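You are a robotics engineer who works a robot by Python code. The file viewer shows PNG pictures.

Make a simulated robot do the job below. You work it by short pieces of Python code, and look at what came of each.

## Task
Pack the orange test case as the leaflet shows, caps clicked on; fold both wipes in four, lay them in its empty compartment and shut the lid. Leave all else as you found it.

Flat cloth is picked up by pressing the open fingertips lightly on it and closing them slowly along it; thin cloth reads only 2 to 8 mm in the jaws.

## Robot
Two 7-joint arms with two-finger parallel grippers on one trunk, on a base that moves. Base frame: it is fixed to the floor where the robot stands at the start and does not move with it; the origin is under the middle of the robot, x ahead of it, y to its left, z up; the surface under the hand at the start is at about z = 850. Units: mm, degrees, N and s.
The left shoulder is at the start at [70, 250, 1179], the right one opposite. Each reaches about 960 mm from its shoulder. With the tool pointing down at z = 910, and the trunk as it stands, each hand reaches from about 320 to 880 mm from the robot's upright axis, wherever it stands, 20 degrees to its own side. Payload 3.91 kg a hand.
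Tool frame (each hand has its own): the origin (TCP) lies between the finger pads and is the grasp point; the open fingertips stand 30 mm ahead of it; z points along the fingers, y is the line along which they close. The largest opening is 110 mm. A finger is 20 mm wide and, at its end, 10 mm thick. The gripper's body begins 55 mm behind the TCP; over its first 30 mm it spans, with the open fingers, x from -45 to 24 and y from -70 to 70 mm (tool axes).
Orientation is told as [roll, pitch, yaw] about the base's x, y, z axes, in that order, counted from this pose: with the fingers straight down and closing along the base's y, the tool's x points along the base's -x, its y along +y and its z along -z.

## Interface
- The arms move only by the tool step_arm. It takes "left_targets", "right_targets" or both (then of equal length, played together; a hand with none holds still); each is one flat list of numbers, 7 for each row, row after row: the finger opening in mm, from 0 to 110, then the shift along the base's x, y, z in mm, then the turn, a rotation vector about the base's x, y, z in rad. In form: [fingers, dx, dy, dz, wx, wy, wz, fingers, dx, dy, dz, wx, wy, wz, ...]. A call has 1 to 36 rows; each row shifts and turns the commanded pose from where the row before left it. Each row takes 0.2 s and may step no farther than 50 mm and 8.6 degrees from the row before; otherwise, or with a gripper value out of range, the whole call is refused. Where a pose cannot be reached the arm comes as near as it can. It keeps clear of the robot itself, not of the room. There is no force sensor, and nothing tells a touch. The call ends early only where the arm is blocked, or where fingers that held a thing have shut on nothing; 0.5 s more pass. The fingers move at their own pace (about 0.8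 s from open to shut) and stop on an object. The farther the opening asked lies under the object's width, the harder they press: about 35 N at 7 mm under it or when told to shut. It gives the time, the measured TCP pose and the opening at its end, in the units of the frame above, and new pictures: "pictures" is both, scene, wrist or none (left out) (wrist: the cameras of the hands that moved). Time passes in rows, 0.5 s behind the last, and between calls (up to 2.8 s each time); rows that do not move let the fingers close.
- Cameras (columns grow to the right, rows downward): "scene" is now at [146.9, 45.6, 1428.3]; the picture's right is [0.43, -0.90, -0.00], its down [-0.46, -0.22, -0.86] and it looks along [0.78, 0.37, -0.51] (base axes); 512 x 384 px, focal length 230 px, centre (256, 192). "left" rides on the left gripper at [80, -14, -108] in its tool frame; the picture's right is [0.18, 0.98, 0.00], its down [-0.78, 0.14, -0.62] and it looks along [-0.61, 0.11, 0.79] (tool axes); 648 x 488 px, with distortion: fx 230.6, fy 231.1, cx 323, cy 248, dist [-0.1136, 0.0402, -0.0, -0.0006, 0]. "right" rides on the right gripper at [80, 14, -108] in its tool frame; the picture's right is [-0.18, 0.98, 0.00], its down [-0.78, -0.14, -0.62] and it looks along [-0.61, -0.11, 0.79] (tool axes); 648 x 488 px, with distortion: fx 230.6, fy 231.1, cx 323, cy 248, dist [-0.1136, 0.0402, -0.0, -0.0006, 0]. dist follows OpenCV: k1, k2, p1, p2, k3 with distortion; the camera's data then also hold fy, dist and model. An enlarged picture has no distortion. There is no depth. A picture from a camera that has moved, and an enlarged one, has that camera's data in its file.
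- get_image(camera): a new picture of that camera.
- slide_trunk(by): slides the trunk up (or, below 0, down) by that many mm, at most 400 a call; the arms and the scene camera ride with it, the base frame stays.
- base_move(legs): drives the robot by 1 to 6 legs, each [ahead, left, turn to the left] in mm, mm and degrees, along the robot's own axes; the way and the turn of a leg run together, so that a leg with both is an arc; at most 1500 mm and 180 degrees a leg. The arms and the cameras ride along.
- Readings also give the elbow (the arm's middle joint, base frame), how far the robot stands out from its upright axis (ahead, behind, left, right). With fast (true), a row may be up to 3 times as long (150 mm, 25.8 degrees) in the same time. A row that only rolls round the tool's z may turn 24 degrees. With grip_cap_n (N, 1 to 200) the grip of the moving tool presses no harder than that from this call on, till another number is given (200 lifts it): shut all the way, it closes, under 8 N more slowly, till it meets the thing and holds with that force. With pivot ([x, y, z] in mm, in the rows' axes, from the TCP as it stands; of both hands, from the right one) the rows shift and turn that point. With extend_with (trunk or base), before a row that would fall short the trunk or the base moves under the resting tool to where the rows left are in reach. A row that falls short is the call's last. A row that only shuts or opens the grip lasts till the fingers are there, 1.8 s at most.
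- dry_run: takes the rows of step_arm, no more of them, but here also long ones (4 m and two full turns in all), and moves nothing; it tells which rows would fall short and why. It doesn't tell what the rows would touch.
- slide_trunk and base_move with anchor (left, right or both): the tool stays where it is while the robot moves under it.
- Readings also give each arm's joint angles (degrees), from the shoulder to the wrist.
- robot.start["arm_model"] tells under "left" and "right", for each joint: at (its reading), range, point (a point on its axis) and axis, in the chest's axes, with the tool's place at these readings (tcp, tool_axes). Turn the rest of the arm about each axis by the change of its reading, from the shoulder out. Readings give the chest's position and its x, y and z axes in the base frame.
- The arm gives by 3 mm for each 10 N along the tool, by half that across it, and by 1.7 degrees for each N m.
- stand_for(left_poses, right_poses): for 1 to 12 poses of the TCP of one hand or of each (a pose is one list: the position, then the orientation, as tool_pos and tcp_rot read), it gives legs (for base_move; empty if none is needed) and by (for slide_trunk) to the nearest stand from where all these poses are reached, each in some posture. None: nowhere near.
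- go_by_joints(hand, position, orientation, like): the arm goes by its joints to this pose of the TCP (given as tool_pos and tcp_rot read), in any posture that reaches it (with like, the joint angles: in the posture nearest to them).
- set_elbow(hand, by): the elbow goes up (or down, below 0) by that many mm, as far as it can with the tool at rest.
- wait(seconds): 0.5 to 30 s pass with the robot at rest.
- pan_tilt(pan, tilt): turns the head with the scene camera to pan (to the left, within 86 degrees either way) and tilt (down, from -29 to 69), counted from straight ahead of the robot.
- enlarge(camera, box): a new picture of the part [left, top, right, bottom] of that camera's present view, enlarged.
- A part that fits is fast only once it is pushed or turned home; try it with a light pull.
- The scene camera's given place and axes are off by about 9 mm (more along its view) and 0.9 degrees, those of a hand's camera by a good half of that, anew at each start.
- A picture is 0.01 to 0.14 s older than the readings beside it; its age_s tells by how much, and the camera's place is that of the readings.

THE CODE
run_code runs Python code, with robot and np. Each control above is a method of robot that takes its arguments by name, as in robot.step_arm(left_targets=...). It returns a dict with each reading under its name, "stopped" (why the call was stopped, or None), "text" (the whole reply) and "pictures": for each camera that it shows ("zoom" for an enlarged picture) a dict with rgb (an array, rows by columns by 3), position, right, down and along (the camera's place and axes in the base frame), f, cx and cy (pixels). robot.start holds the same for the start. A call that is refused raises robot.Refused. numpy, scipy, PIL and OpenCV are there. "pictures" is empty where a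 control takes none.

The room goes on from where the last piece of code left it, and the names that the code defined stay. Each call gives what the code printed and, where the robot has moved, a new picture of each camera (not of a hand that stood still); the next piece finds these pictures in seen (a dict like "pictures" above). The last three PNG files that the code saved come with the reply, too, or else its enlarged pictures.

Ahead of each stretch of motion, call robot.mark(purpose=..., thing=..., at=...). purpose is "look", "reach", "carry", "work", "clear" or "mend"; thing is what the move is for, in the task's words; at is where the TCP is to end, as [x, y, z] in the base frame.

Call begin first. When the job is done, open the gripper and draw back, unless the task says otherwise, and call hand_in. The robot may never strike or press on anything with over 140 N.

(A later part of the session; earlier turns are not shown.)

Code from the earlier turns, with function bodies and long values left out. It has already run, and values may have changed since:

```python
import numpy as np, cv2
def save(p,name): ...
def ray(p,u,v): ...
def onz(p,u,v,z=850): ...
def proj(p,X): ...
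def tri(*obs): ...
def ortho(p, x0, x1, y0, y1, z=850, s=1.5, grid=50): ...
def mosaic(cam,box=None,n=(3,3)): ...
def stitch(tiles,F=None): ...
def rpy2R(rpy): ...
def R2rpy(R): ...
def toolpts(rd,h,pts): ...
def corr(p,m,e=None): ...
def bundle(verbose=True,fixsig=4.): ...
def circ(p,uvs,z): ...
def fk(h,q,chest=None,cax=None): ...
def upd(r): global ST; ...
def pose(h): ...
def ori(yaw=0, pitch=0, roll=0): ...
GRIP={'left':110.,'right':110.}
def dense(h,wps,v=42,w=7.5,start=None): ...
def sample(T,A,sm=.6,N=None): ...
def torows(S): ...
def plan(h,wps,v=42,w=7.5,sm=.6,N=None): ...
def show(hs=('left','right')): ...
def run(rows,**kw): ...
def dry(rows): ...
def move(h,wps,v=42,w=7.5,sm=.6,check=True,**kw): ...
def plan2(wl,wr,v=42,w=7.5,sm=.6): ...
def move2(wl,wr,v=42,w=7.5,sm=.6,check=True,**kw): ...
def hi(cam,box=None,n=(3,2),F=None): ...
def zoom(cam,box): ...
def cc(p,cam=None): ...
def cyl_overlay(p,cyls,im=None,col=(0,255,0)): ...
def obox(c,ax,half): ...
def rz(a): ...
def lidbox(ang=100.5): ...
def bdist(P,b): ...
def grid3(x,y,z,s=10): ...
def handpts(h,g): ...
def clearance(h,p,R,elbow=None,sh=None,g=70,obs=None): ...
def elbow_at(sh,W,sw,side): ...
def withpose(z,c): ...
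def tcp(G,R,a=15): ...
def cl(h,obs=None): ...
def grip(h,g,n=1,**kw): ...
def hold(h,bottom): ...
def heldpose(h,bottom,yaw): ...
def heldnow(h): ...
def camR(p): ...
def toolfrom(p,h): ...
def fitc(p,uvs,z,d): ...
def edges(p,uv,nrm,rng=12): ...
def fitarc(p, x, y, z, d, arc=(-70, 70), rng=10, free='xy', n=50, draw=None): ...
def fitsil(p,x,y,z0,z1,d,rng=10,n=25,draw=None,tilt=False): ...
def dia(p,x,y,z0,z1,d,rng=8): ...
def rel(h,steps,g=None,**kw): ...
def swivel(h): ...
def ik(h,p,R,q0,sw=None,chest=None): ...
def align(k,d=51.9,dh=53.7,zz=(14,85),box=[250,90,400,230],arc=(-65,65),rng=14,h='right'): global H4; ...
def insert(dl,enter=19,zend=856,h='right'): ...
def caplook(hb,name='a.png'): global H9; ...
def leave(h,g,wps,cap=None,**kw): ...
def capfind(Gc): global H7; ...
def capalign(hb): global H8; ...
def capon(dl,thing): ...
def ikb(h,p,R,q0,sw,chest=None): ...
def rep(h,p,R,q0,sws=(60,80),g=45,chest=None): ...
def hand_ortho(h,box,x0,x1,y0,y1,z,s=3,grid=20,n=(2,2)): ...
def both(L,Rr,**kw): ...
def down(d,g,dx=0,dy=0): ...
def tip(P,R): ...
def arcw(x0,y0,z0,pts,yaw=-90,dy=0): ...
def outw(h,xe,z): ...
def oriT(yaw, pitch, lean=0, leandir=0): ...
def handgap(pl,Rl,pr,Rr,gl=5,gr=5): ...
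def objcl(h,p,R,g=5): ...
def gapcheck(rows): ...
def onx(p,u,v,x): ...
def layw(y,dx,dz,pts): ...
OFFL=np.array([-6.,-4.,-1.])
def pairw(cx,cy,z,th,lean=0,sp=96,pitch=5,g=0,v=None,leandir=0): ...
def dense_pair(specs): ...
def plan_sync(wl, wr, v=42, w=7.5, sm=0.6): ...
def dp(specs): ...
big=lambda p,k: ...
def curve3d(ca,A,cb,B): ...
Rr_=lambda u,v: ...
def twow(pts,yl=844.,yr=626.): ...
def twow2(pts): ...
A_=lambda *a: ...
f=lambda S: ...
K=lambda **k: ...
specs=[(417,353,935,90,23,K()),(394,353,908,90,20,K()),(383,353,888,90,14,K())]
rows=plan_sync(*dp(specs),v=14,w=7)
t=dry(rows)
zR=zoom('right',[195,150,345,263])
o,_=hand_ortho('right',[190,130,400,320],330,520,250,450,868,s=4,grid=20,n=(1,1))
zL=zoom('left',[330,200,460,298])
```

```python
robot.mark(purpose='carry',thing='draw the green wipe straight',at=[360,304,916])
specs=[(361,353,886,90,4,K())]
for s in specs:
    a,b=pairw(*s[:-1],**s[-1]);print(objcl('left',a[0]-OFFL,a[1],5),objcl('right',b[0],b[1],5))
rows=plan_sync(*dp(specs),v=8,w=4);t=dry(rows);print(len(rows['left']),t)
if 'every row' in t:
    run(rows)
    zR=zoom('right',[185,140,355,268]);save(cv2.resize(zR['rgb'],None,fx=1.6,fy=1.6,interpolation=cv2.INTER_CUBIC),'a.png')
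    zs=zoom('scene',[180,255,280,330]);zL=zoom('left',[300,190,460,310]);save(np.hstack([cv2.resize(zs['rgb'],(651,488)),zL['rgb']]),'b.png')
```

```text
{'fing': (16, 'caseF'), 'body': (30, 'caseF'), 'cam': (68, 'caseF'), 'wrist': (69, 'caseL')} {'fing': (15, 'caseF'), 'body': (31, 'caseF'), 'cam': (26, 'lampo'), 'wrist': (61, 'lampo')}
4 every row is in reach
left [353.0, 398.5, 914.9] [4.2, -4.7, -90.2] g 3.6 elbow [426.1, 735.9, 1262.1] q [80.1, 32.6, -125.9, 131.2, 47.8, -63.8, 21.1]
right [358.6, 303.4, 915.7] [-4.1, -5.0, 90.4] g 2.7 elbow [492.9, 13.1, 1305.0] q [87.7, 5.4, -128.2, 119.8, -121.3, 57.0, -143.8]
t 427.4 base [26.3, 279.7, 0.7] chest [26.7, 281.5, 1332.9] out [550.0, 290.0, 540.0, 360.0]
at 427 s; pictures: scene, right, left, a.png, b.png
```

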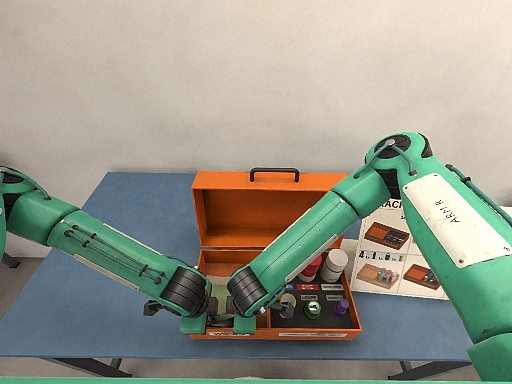

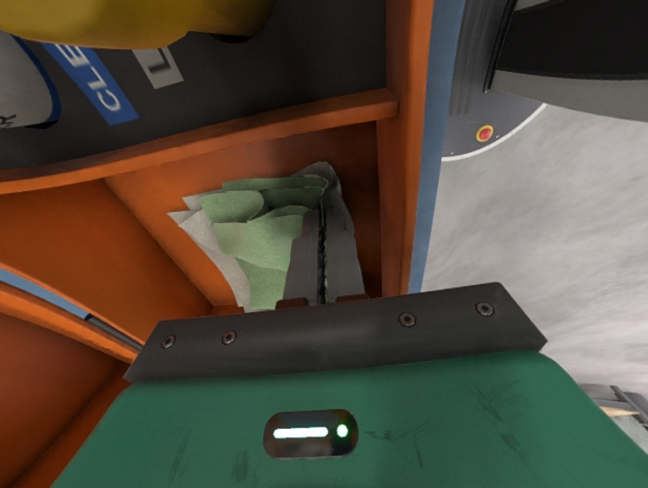

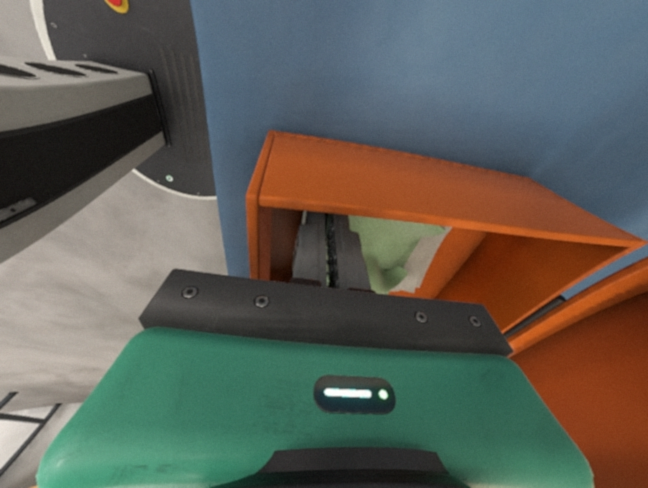

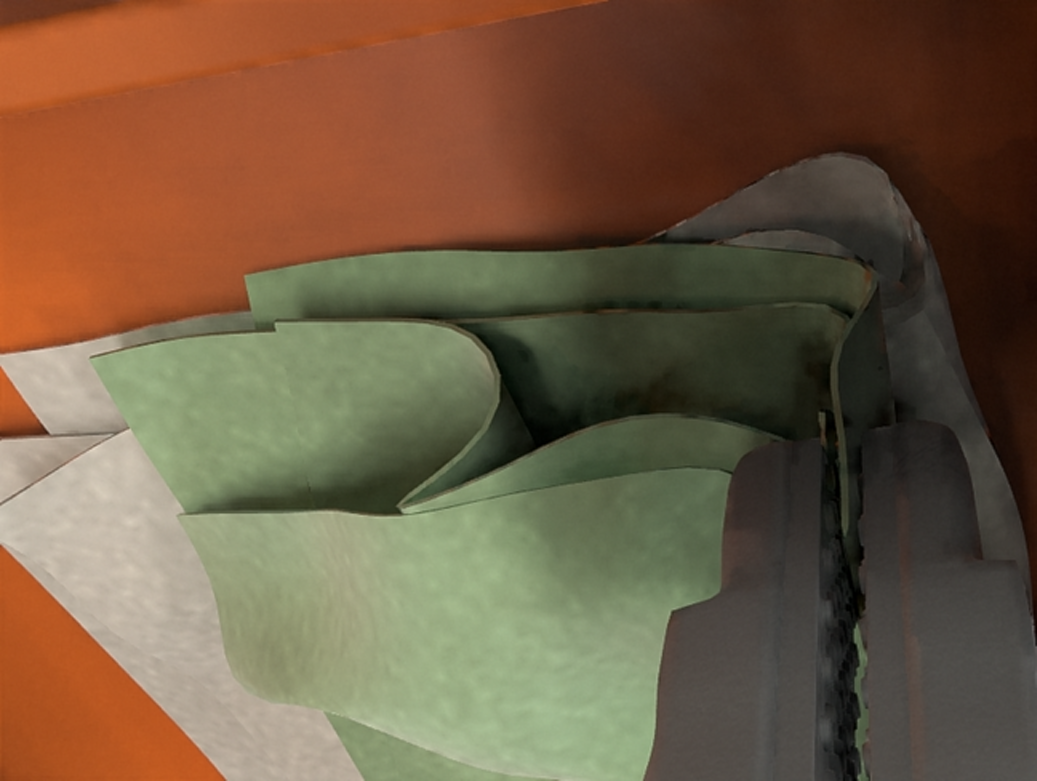

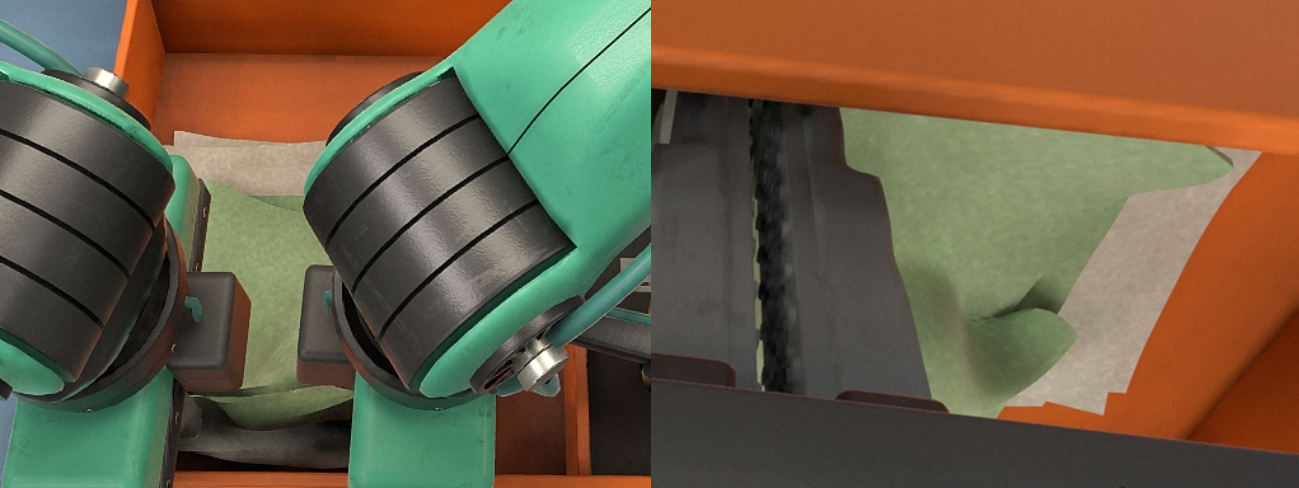

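```python
robot.mark(purpose='carry',thing='set down the fold of the green wipe',at=[361,304,908])
rows=plan_sync(*dp([(364,353,878,90,5,K())]),v=6,w=4,sm=.4);run(rows)
robot.mark(purpose='clear',thing='green wipe',at=[380,304,1030])
GRIP['left']=GRIP['right']=17
specs=[(362,353,880,90,4,K(g=17,v=5)),(362,353,908,90,3,K(g=17,v=14)),(380,353,1000,90,0,K(g=17))]
rows=plan_sync(*dp(specs),v=35,w=5)
rows={h:np.vstack([[[17,0,0,0,0,0,0]],rows[h]]) for h in rows}
t=dry(rows);print(len(rows['left']),t)
if 'every row' in t:
    run(rows)
    zR=zoom('right',[190,100,390,250]);zL=zoom('left',[260,110,450,253]);zs=zoom('scene',[185,265,275,333])
    save(cv2.resize(zR['rgb'],None,fx=1.6,fy=1.6,interpolation=cv2.INTER_CUBIC),'a.png');save(cv2.resize(zL['rgb'],None,fx=1.6,fy=1.6,interpolation=cv2.INTER_CUBIC),'b.png');save(cv2.resize(zs['rgb'],None,fx=2,fy=2,interpolation=cv2.INTER_CUBIC),'c.png')
```

```text
left [355.2, 398.1, 906.8] [4.9, -4.9, -90.4] g 3.6 elbow [427.0, 734.2, 1260.0] q [79.5, 32.2, -126.9, 130.2, 45.9, -62.9, 21.6]
right [361.3, 303.2, 908.2] [-4.9, -5.1, 90.5] g 2.7 elbow [491.9, 14.0, 1299.9] q [86.8, 5.2, -129.0, 119.0, -123.1, 56.9, -143.3]
t 428.5 base [26.3, 279.7, 0.7] chest [26.6, 281.7, 1334.4] out [550.0, 290.0, 530.0, 350.0]
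8 every row is in reach
left [374.9, 399.2, 1028.4] [0.3, -5.2, -90.1] g 16.5 elbow [420.0, 757.2, 1353.9] q [95.2, 36.4, -118.6, 136.6, 72.0, -64.7, 12.2]
right [380.6, 303.5, 1029.4] [-0.1, -4.7, 89.8] g 16.8 elbow [486.1, -18.0, 1399.1] q [101.0, 10.1, -119.2, 124.1, -98.9, 57.3, -155.2]
t 431.0 base [26.3, 279.7, 0.7] chest [26.7, 281.1, 1332.5] out [540.0, 290.0, 560.0, 390.0]
at 431 s; pictures: scene, right, left, a.png, b.png, c.png
```

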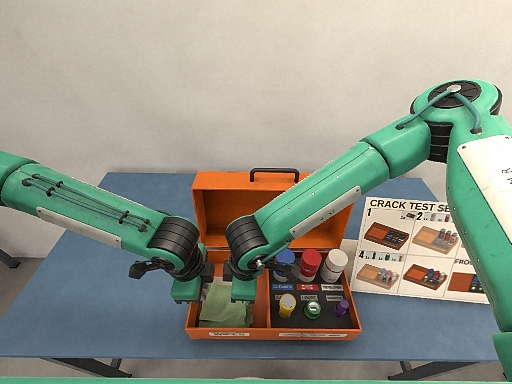

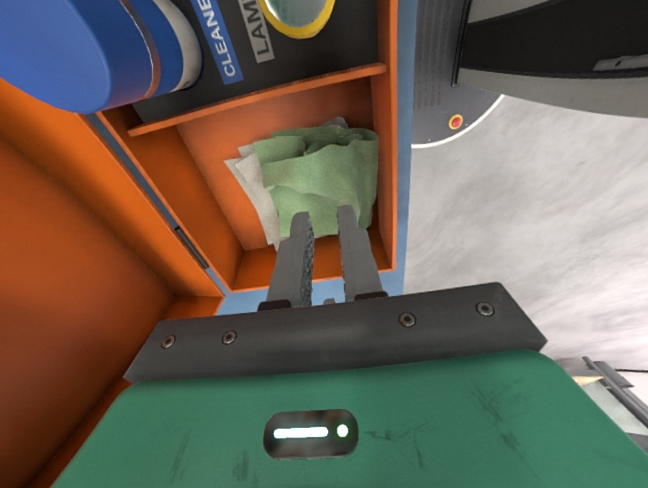

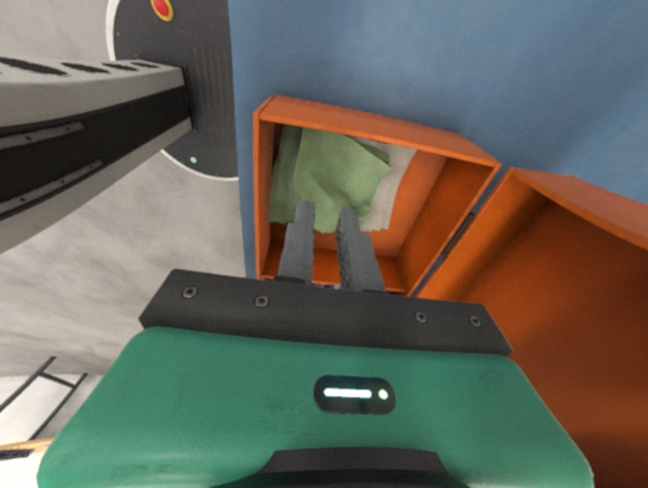

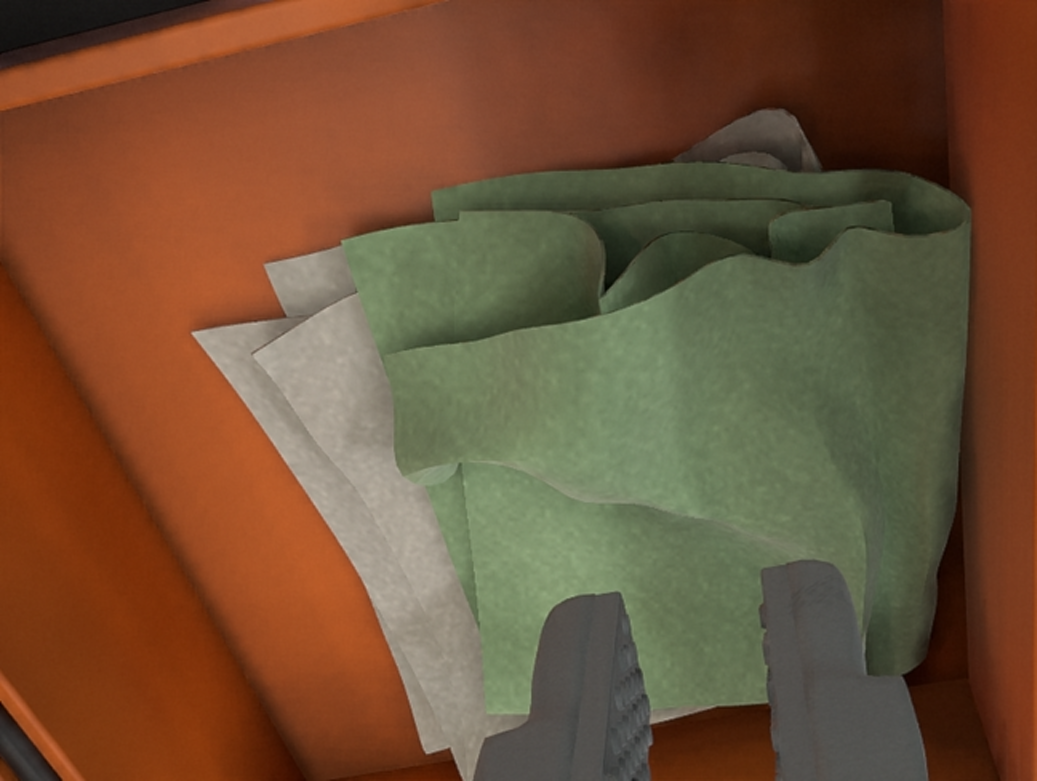

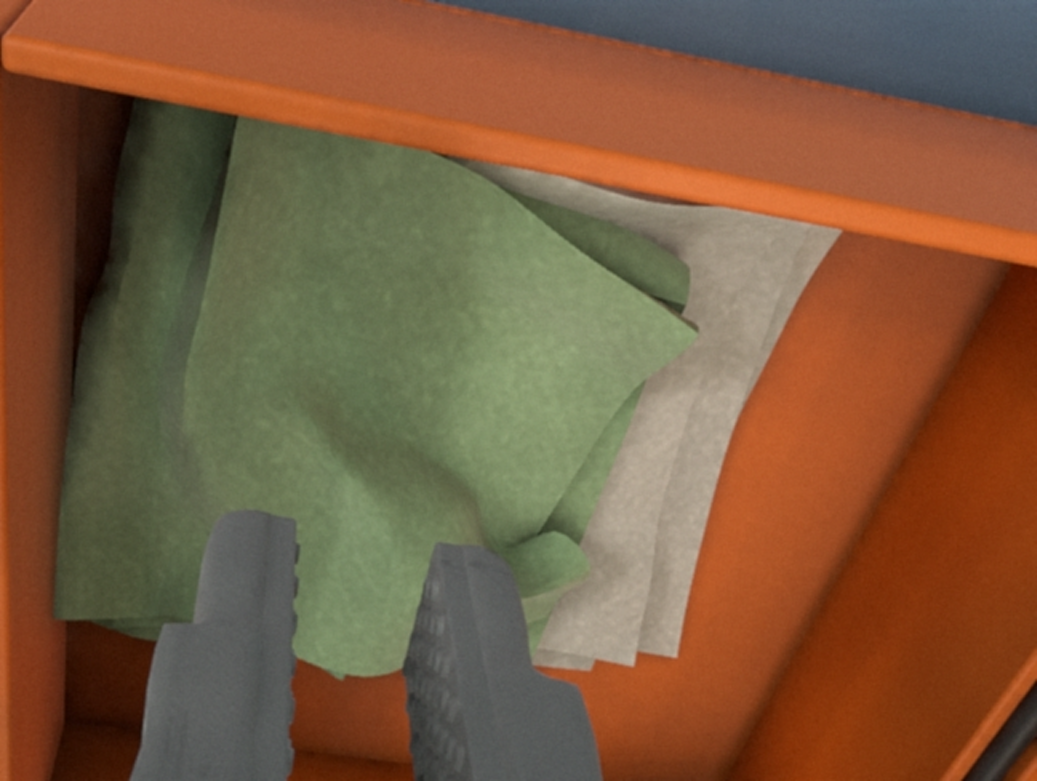

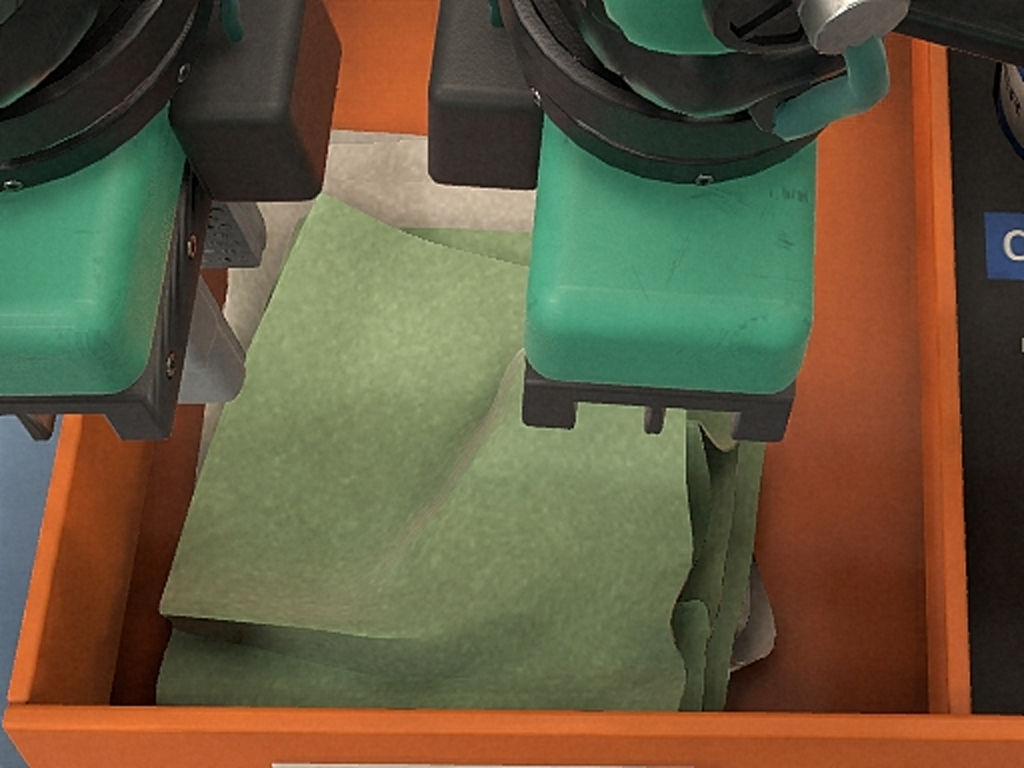

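```python
cr,cl_,cs=cc(zR),cc(zL),cc(zs)
a_=lambda u,v:(cr,u/1.6,v/1.6);b_=lambda u,v:(cl_,u/1.6,v/1.6);c_=lambda u,v:(cs,u/2,v/2)
print('top-left far corner',tri(b_(696,330),c_(325,195)))
print('pleat left end',tri(a_(866,672),c_(160,612)))
for n,(u,v) in dict(L1=(433,190),L2=(342,240),L3=(460,212)).items():print(n,onz(*a_(u,v),864).round(0))
print('L4',[onz(*a_(384,355),z).round(0) for z in(870,880,890)])
print('flute tip',tri(a_(408,478),b_(585,560)))
print('L4 edge bump',tri(a_(850,229),c_(675,640)),'L3 inner',tri(a_(888,202),c_(705,640)))
print('crease right',tri(a_(970,208),b_(56,617)))
print('white',[onz(*a_(u,v),861).round(0) for u,v in[(192,331),(253,353),(264,265)]])
o=ortho(cr,310,520,250,450,z=868,s=4,grid=20);o2=ortho(cl_,310,520,250,450,z=868,s=4,grid=20);save(np.hstack([o2,o]),'o.png')
```

```text
top-left far corner (array([450.1, 396.8, 889.7]), [3.3, 3.3])
pleat left end (array([355.5, 422.2, 869.2]), [4.8, 4.8])
L1 [430. 278. 864.]
L2 [453. 284. 864.]
L3 [426. 283. 864.]
L4 [array([451., 307., 870.]), array([448., 303., 880.]), array([445., 300., 890.])]
flute tip (array([450. , 332.2, 878.3]), [3.4, 3.4])
L4 edge bump (array([349.3, 297.6, 885.9]), [3.4, 3.4]) L3 inner (array([344.1, 289.4, 903.2]), [4.2, 4.2])
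crease right (array([320.9, 296. , 883.7]), [2.6, 2.6])
white [array([495., 297., 861.]), array([484., 304., 861.]), array([473., 286., 861.])]
at 431 s; pictures: o.png
```

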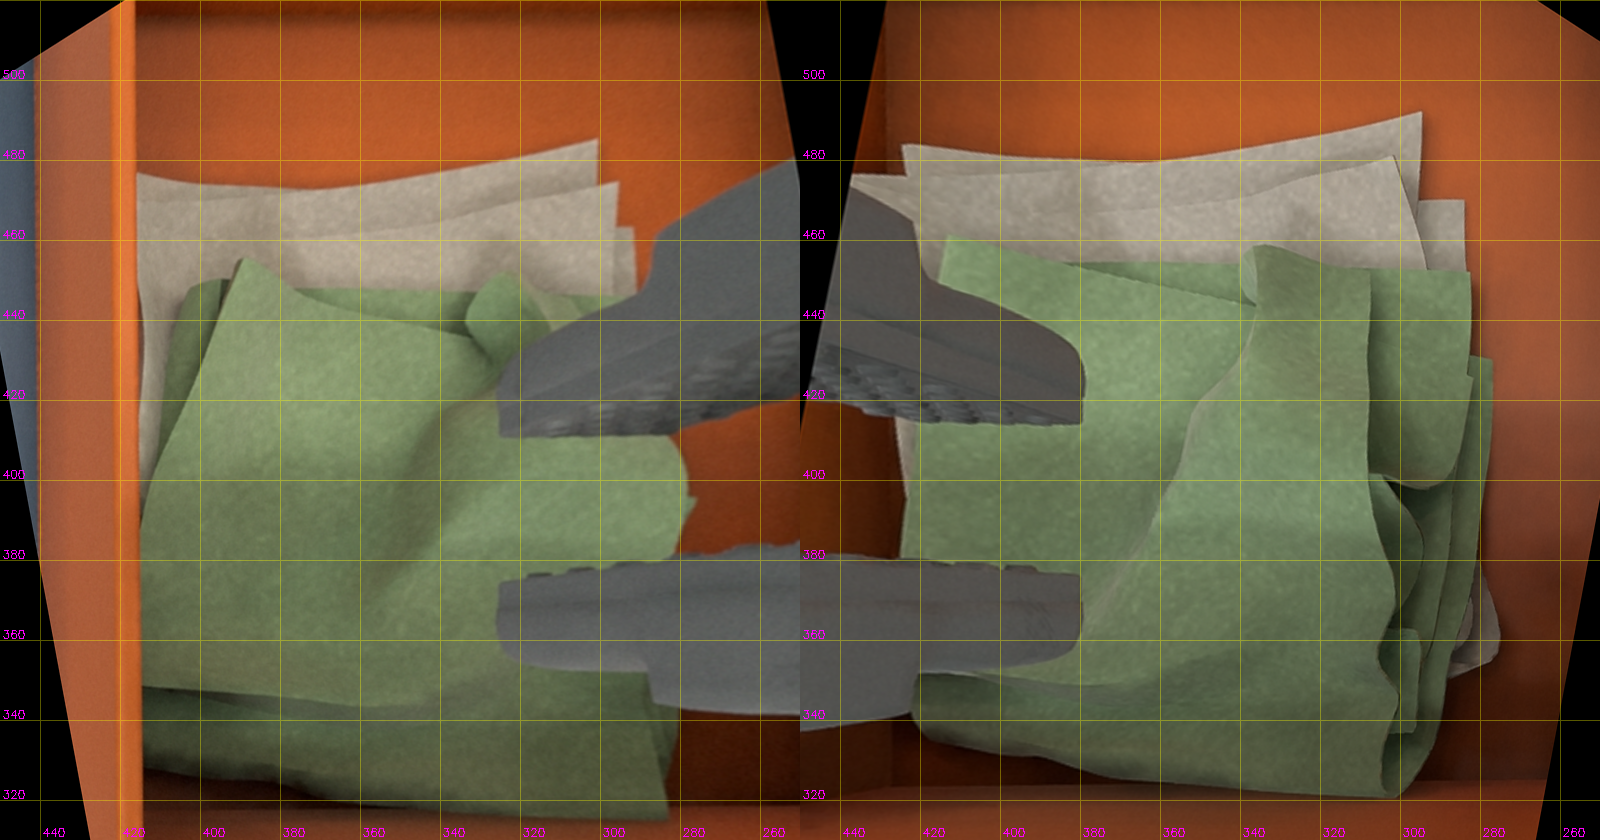

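```python
Rr=ori(90,-3);Rl=ori(-90,0)
for P,g in (([390,293,862],34),([408,293,862],70)):print(objcl('right',tip(P,Rr),Rr,g))
wr=[(tip([390,293,925],Rr),Rr,34,26),(tip([390,293,880],Rr),Rr,34,14),(tip([390,293,864],Rr),Rr,34,6)]
wl=[(A_(385,470,1075),ori(-90,2),30,22),(A_(400,540,1130),Rl,40,22)]
rows=plan2(wl,wr,sm=.5);print(len(rows['left']),gapcheck(rows));t=dry(rows);print(t)
if 'every row' in t:
    robot.mark(purpose='mend',thing='smooth the curled layer of the green wipe',at=[390,291,894])
    run(rows)
    zR=zoom('right',[205,130,405,280]);save(cv2.resize(zR['rgb'],None,fx=1.6,fy=1.6,interpolation=cv2.INTER_CUBIC),'a.png')
```

```text
{'fing': (32, 'caseF'), 'body': (10, 'caseF'), 'cam': (16, 'lampo'), 'wrist': (54, 'lampo')}
{'fing': (32, 'caseF'), 'body': (17, 'caseF'), 'cam': (16, 'lampo'), 'wrist': (45, 'cans')}
10 [ 28.  41.  67.  98. 115. 131. 150. 171. 190. 200.]
every row is in reach
left [399.6, 540.7, 1130.0] [-0.4, -0.1, -90.2] g 39.6 elbow [276.1, 878.0, 1409.0] q [114.2, 62.1, -119.7, 139.2, 91.5, -76.5, -16.7]
right [389.2, 294.3, 894.6] [-0.2, 3.0, 90.3] g 33.9 elbow [493.9, 29.0, 1309.9] q [88.4, 3.0, -130.2, 111.1, -107.7, 56.5, -155.5]
t 433.5 base [26.3, 279.7, 0.7] chest [26.1, 282.7, 1334.3] out [540.0, 290.0, 670.0, 340.0]
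at 434 s; pictures: scene, right, left, a.png
```

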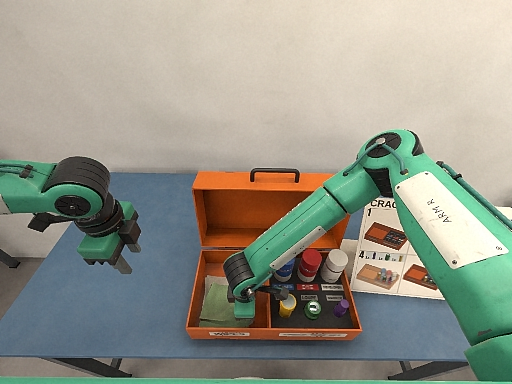

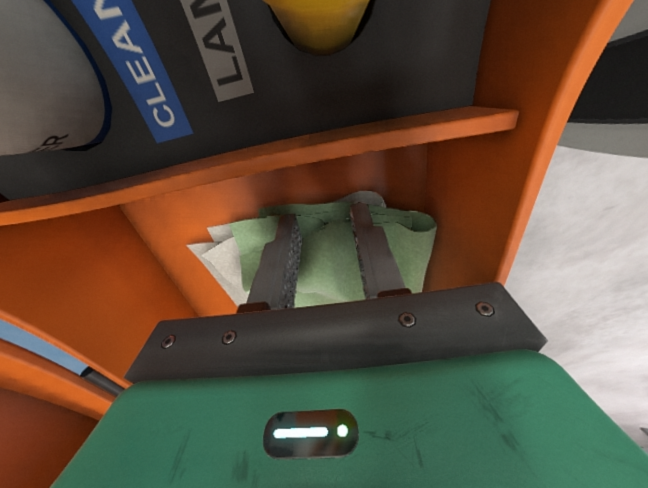

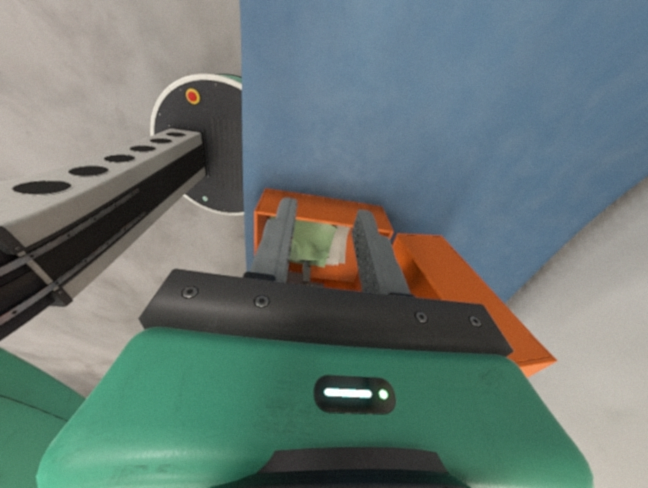

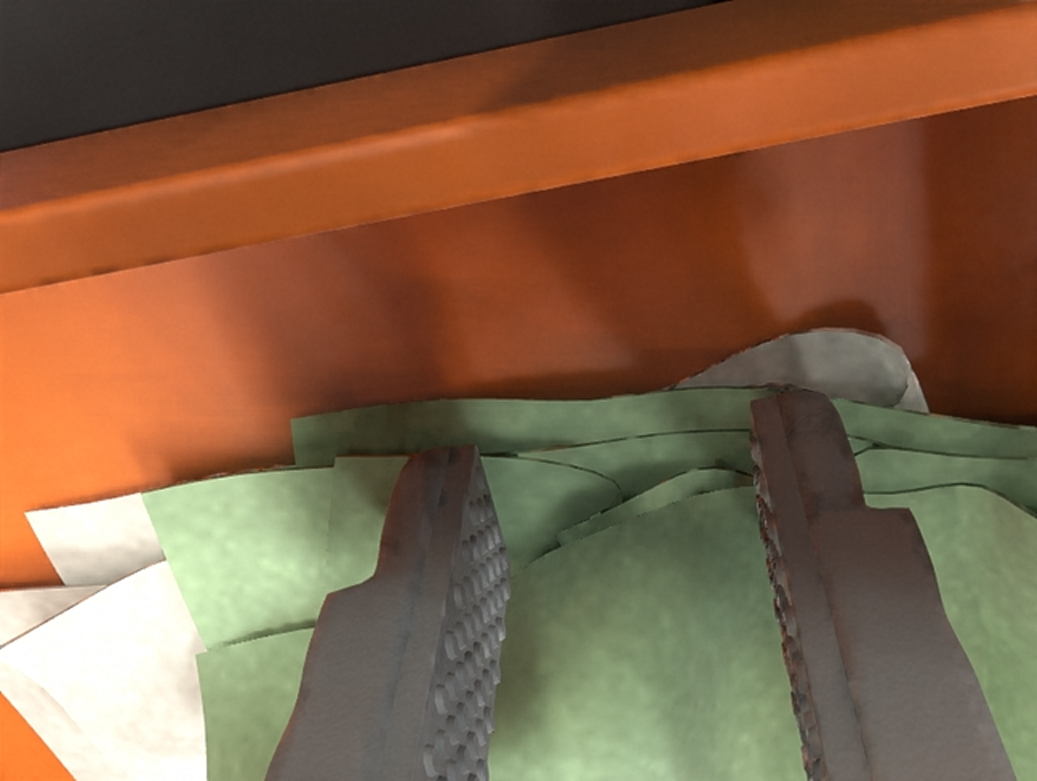

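```python
robot.mark(purpose='mend',thing='smooth the curled layer of the green wipe',at=[399,294,893])
run({'right':np.array([[34,0,0,-2.2,0,0,0],[40,3,0,0,0,0,0],[46,3,0,0,0,0,0],[52,3,0,0,0,0,0]],float)})
zR=zoom('right',[205,130,405,280]);save(cv2.resize(zR['rgb'],None,fx=1.6,fy=1.6,interpolation=cv2.INTER_CUBIC),'a.png')
```

```text
right [397.8, 294.7, 892.9] [0.2, 3.0, 90.2] g 52.5 elbow [494.0, 27.0, 1310.2] q [88.3, 3.4, -130.1, 109.6, -106.3, 56.0, -157.7]
t 434.6 base [26.3, 279.7, 0.7] chest [25.8, 282.6, 1334.3] out [540.0, 290.0, 670.0, 340.0]
at 435 s; pictures: scene, right, a.png
```

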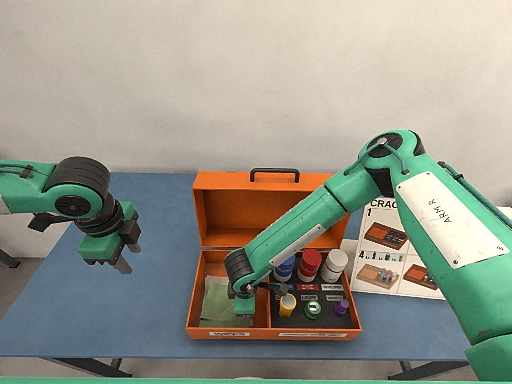

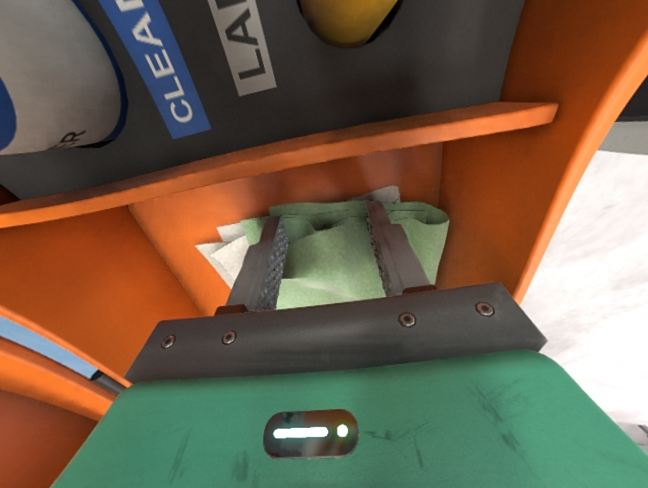

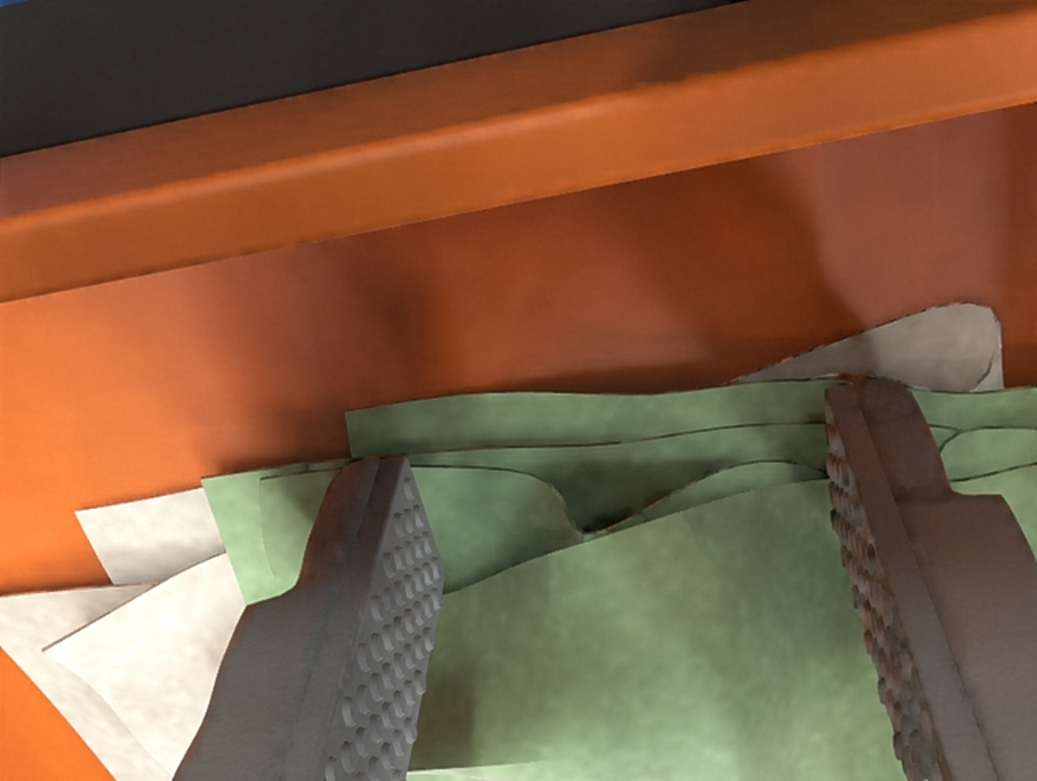

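```python
run({'right':np.array([[56,2,0,0,0,0,0],[60,2,0,0,0,0,0]],float)})
Rr=ori(45,0)
move('right',[(tip([403,295,905],ori(90,-2)),ori(90,-2),60,16),(tip([415,325,925],Rr),Rr,54),(tip([422,340,925],ori(0,0)),ori(0,0),50)],v=25,w=9 if False else 7.5)
zR=zoom('right',[195,110,455,305]);zL=zoom('left',[275,205,365,273])
save(cv2.resize(zR['rgb'],None,fx=1.6,fy=1.6,interpolation=cv2.INTER_CUBIC),'a.png')
o=ortho(cc(zR),310,520,250,450,z=870,s=4,grid=20);save(o,'o.png');save(zL,'b.png')
```

```text
right [402.6, 294.9, 892.8] [0.2, 3.0, 90.2] g 57.6 elbow [494.1, 26.1, 1311.1] q [88.4, 3.5, -130.0, 109.1, -105.9, 55.9, -158.5]
t 435.6 base [26.3, 279.7, 0.7] chest [25.9, 282.6, 1334.3] out [540.0, 290.0, 670.0, 340.0]
right [421.7, 340.0, 954.2] [-0.6, 0.2, 0.0] g 51.6 elbow [492.9, 13.1, 1303.8] q [87.1, 5.6, -116.8, 108.0, -101.8, 65.8, -73.8]
t 439.3 base [26.3, 279.7, 0.7] chest [26.4, 282.7, 1332.7] out [540.0, 290.0, 670.0, 350.0]
at 439 s; pictures: scene, right, a.png, o.png, b.png
```

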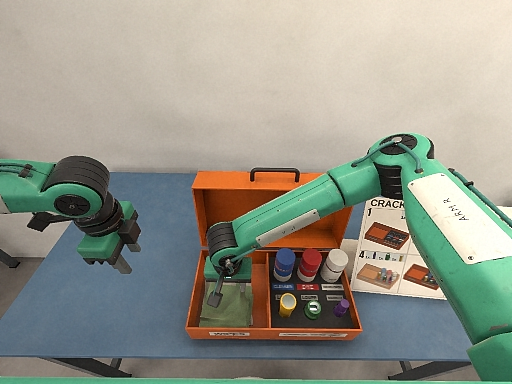

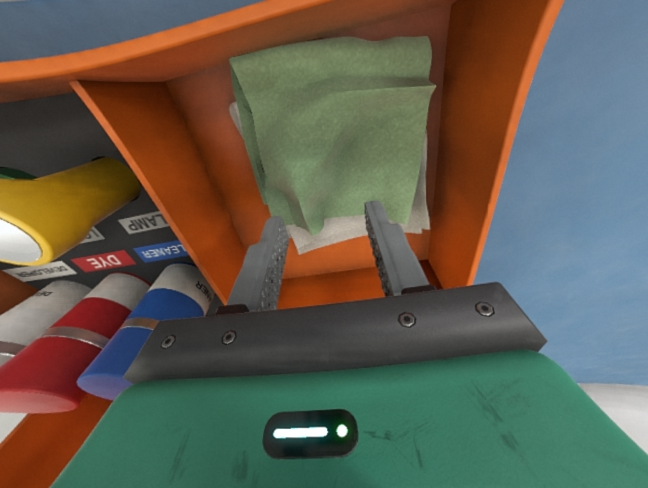

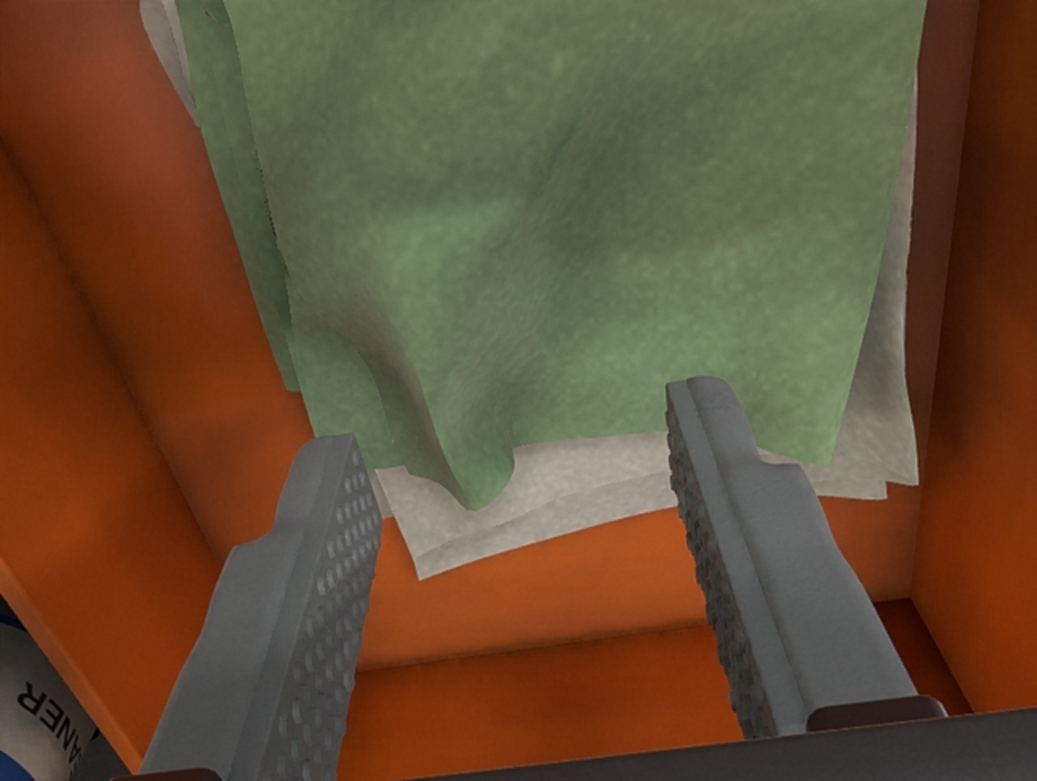

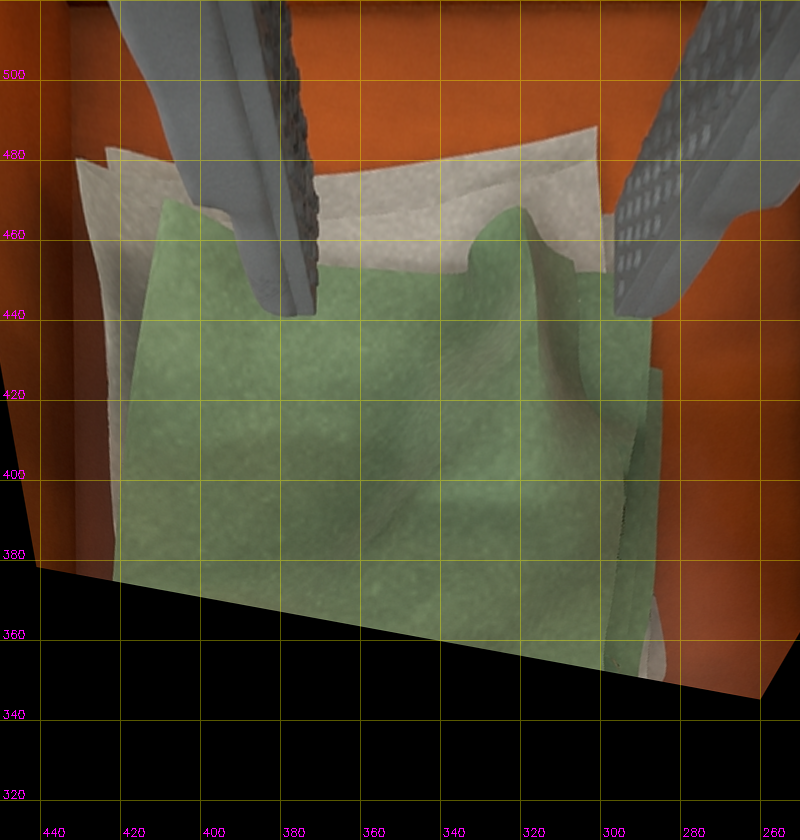

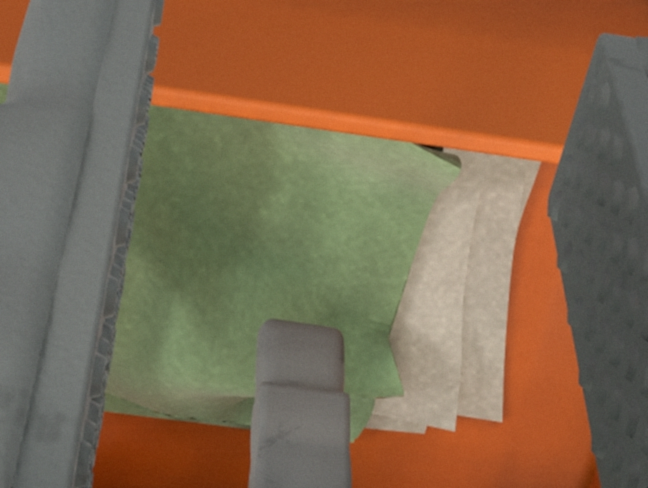

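```python
Rr=ori(0,0)
for P,g in (([438,337.5,862],45),([438,329.5,862],61)):print(objcl('right',tip(P,Rr),Rr,g))
robot.mark(purpose='mend',thing='smooth the flute of the green wipe',at=[438,330,892])
rows=plan('right',[(tip([438,338,890],Rr),Rr,45,20),(tip([438,338,862],Rr),Rr,45,8)],sm=.45)
rows=np.vstack([rows,[[51,0,-3,0,0,0,0],[57,0,-3,0,0,0,0],[63,0,-3,0,0,0,0]]])
run({'right':rows})
zR=zoom('right',[195,110,455,305]);save(cv2.resize(zR['rgb'],None,fx=1.6,fy=1.6,interpolation=cv2.INTER_CUBIC),'a.png')
```

```text
{'fing': (56, 'div'), 'body': (29, 'div'), 'cam': (49, 'caseF'), 'wrist': (69, 'cans')}
{'fing': (40, 'div'), 'body': (23, 'div'), 'cam': (49, 'caseF'), 'wrist': (61, 'cans')}
right [437.7, 329.3, 892.4] [0.2, 0.0, 0.0] g 63.3 elbow [489.2, 11.1, 1269.0] q [82.3, 5.9, -121.3, 102.3, -106.5, 60.6, -76.7]
t 441.6 base [26.3, 279.7, 0.7] chest [26.3, 282.7, 1332.6] out [540.0, 290.0, 670.0, 350.0]
at 442 s; pictures: scene, right, a.png
```

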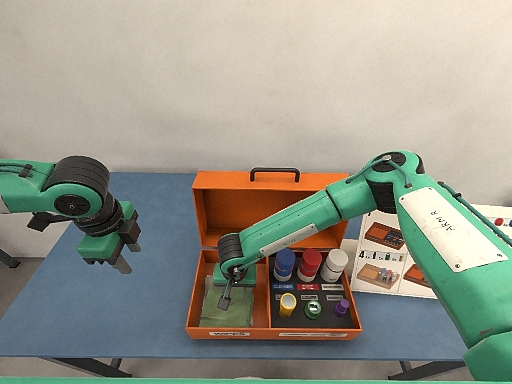

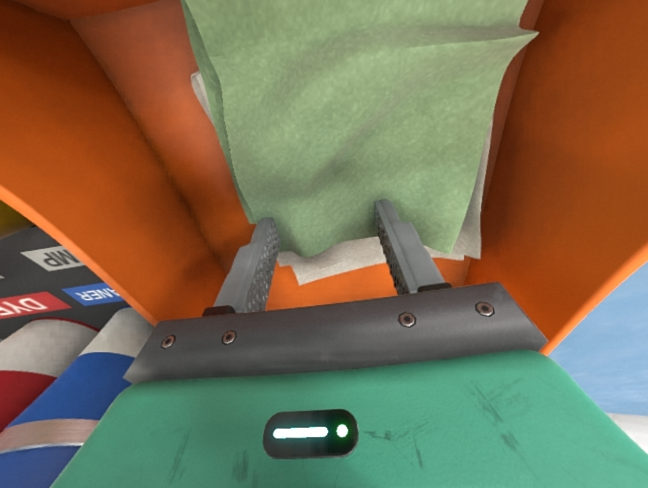

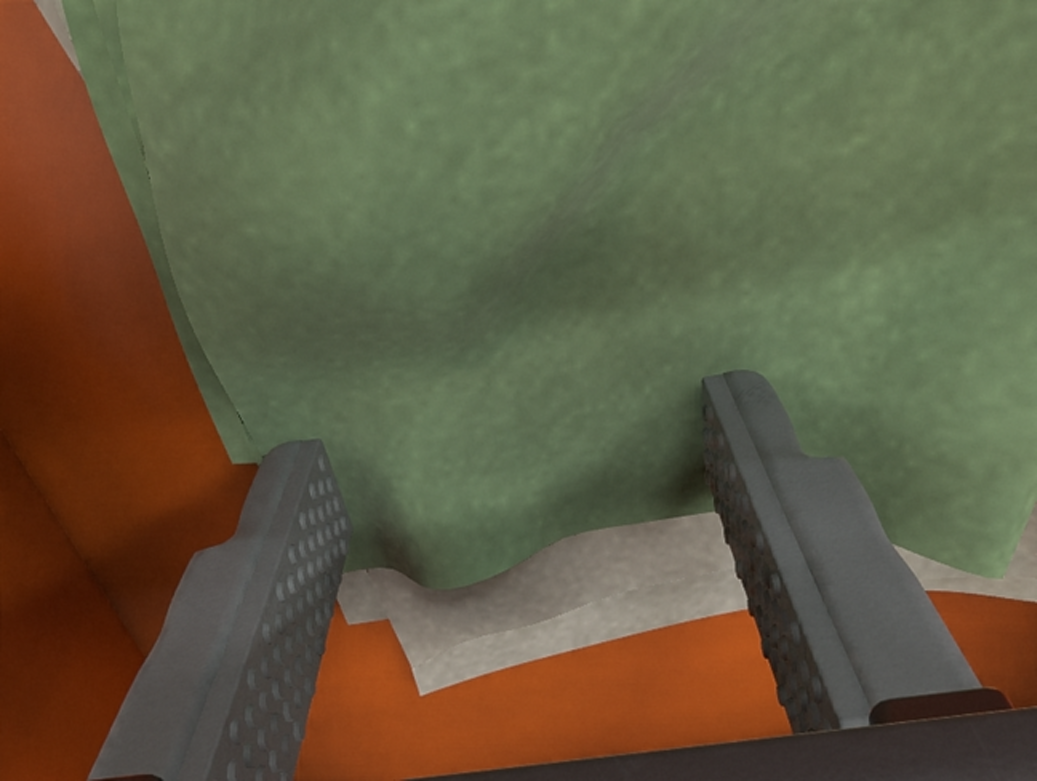

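```python
robot.mark(purpose='clear',thing='green wipe',at=[400,320,1050])
Rr=ori(0,0)
move('right',[(tip([438,329.5,895],Rr),Rr,63,12),(tip([405,322,1020],Rr),Rr,80,35)])
o,pz=hand_ortho('right',[200,70,470,290],310,530,240,450,870,s=4,grid=20,n=(1,1));save(o,'o.png')
save(cv2.resize(pz['rgb'],None,fx=1.3,fy=1.3,interpolation=cv2.INTER_CUBIC),'a.png')
zh=zoom('scene',[230,145,316,209]);save(cv2.resize(zh['rgb'],None,fx=1.6,fy=1.6,interpolation=cv2.INTER_CUBIC),'h.png')
```

```text
right [405.7, 321.3, 1049.3] [0.1, -0.1, 0.1] g 78.3 elbow [489.9, -15.9, 1371.2] q [96.3, 10.0, -110.9, 118.0, -94.2, 69.6, -71.8]
t 443.8 base [26.3, 279.7, 0.7] chest [26.1, 282.6, 1333.9] out [540.0, 290.0, 670.0, 380.0]
at 444 s; pictures: scene, right, o.png, a.png, h.png
```

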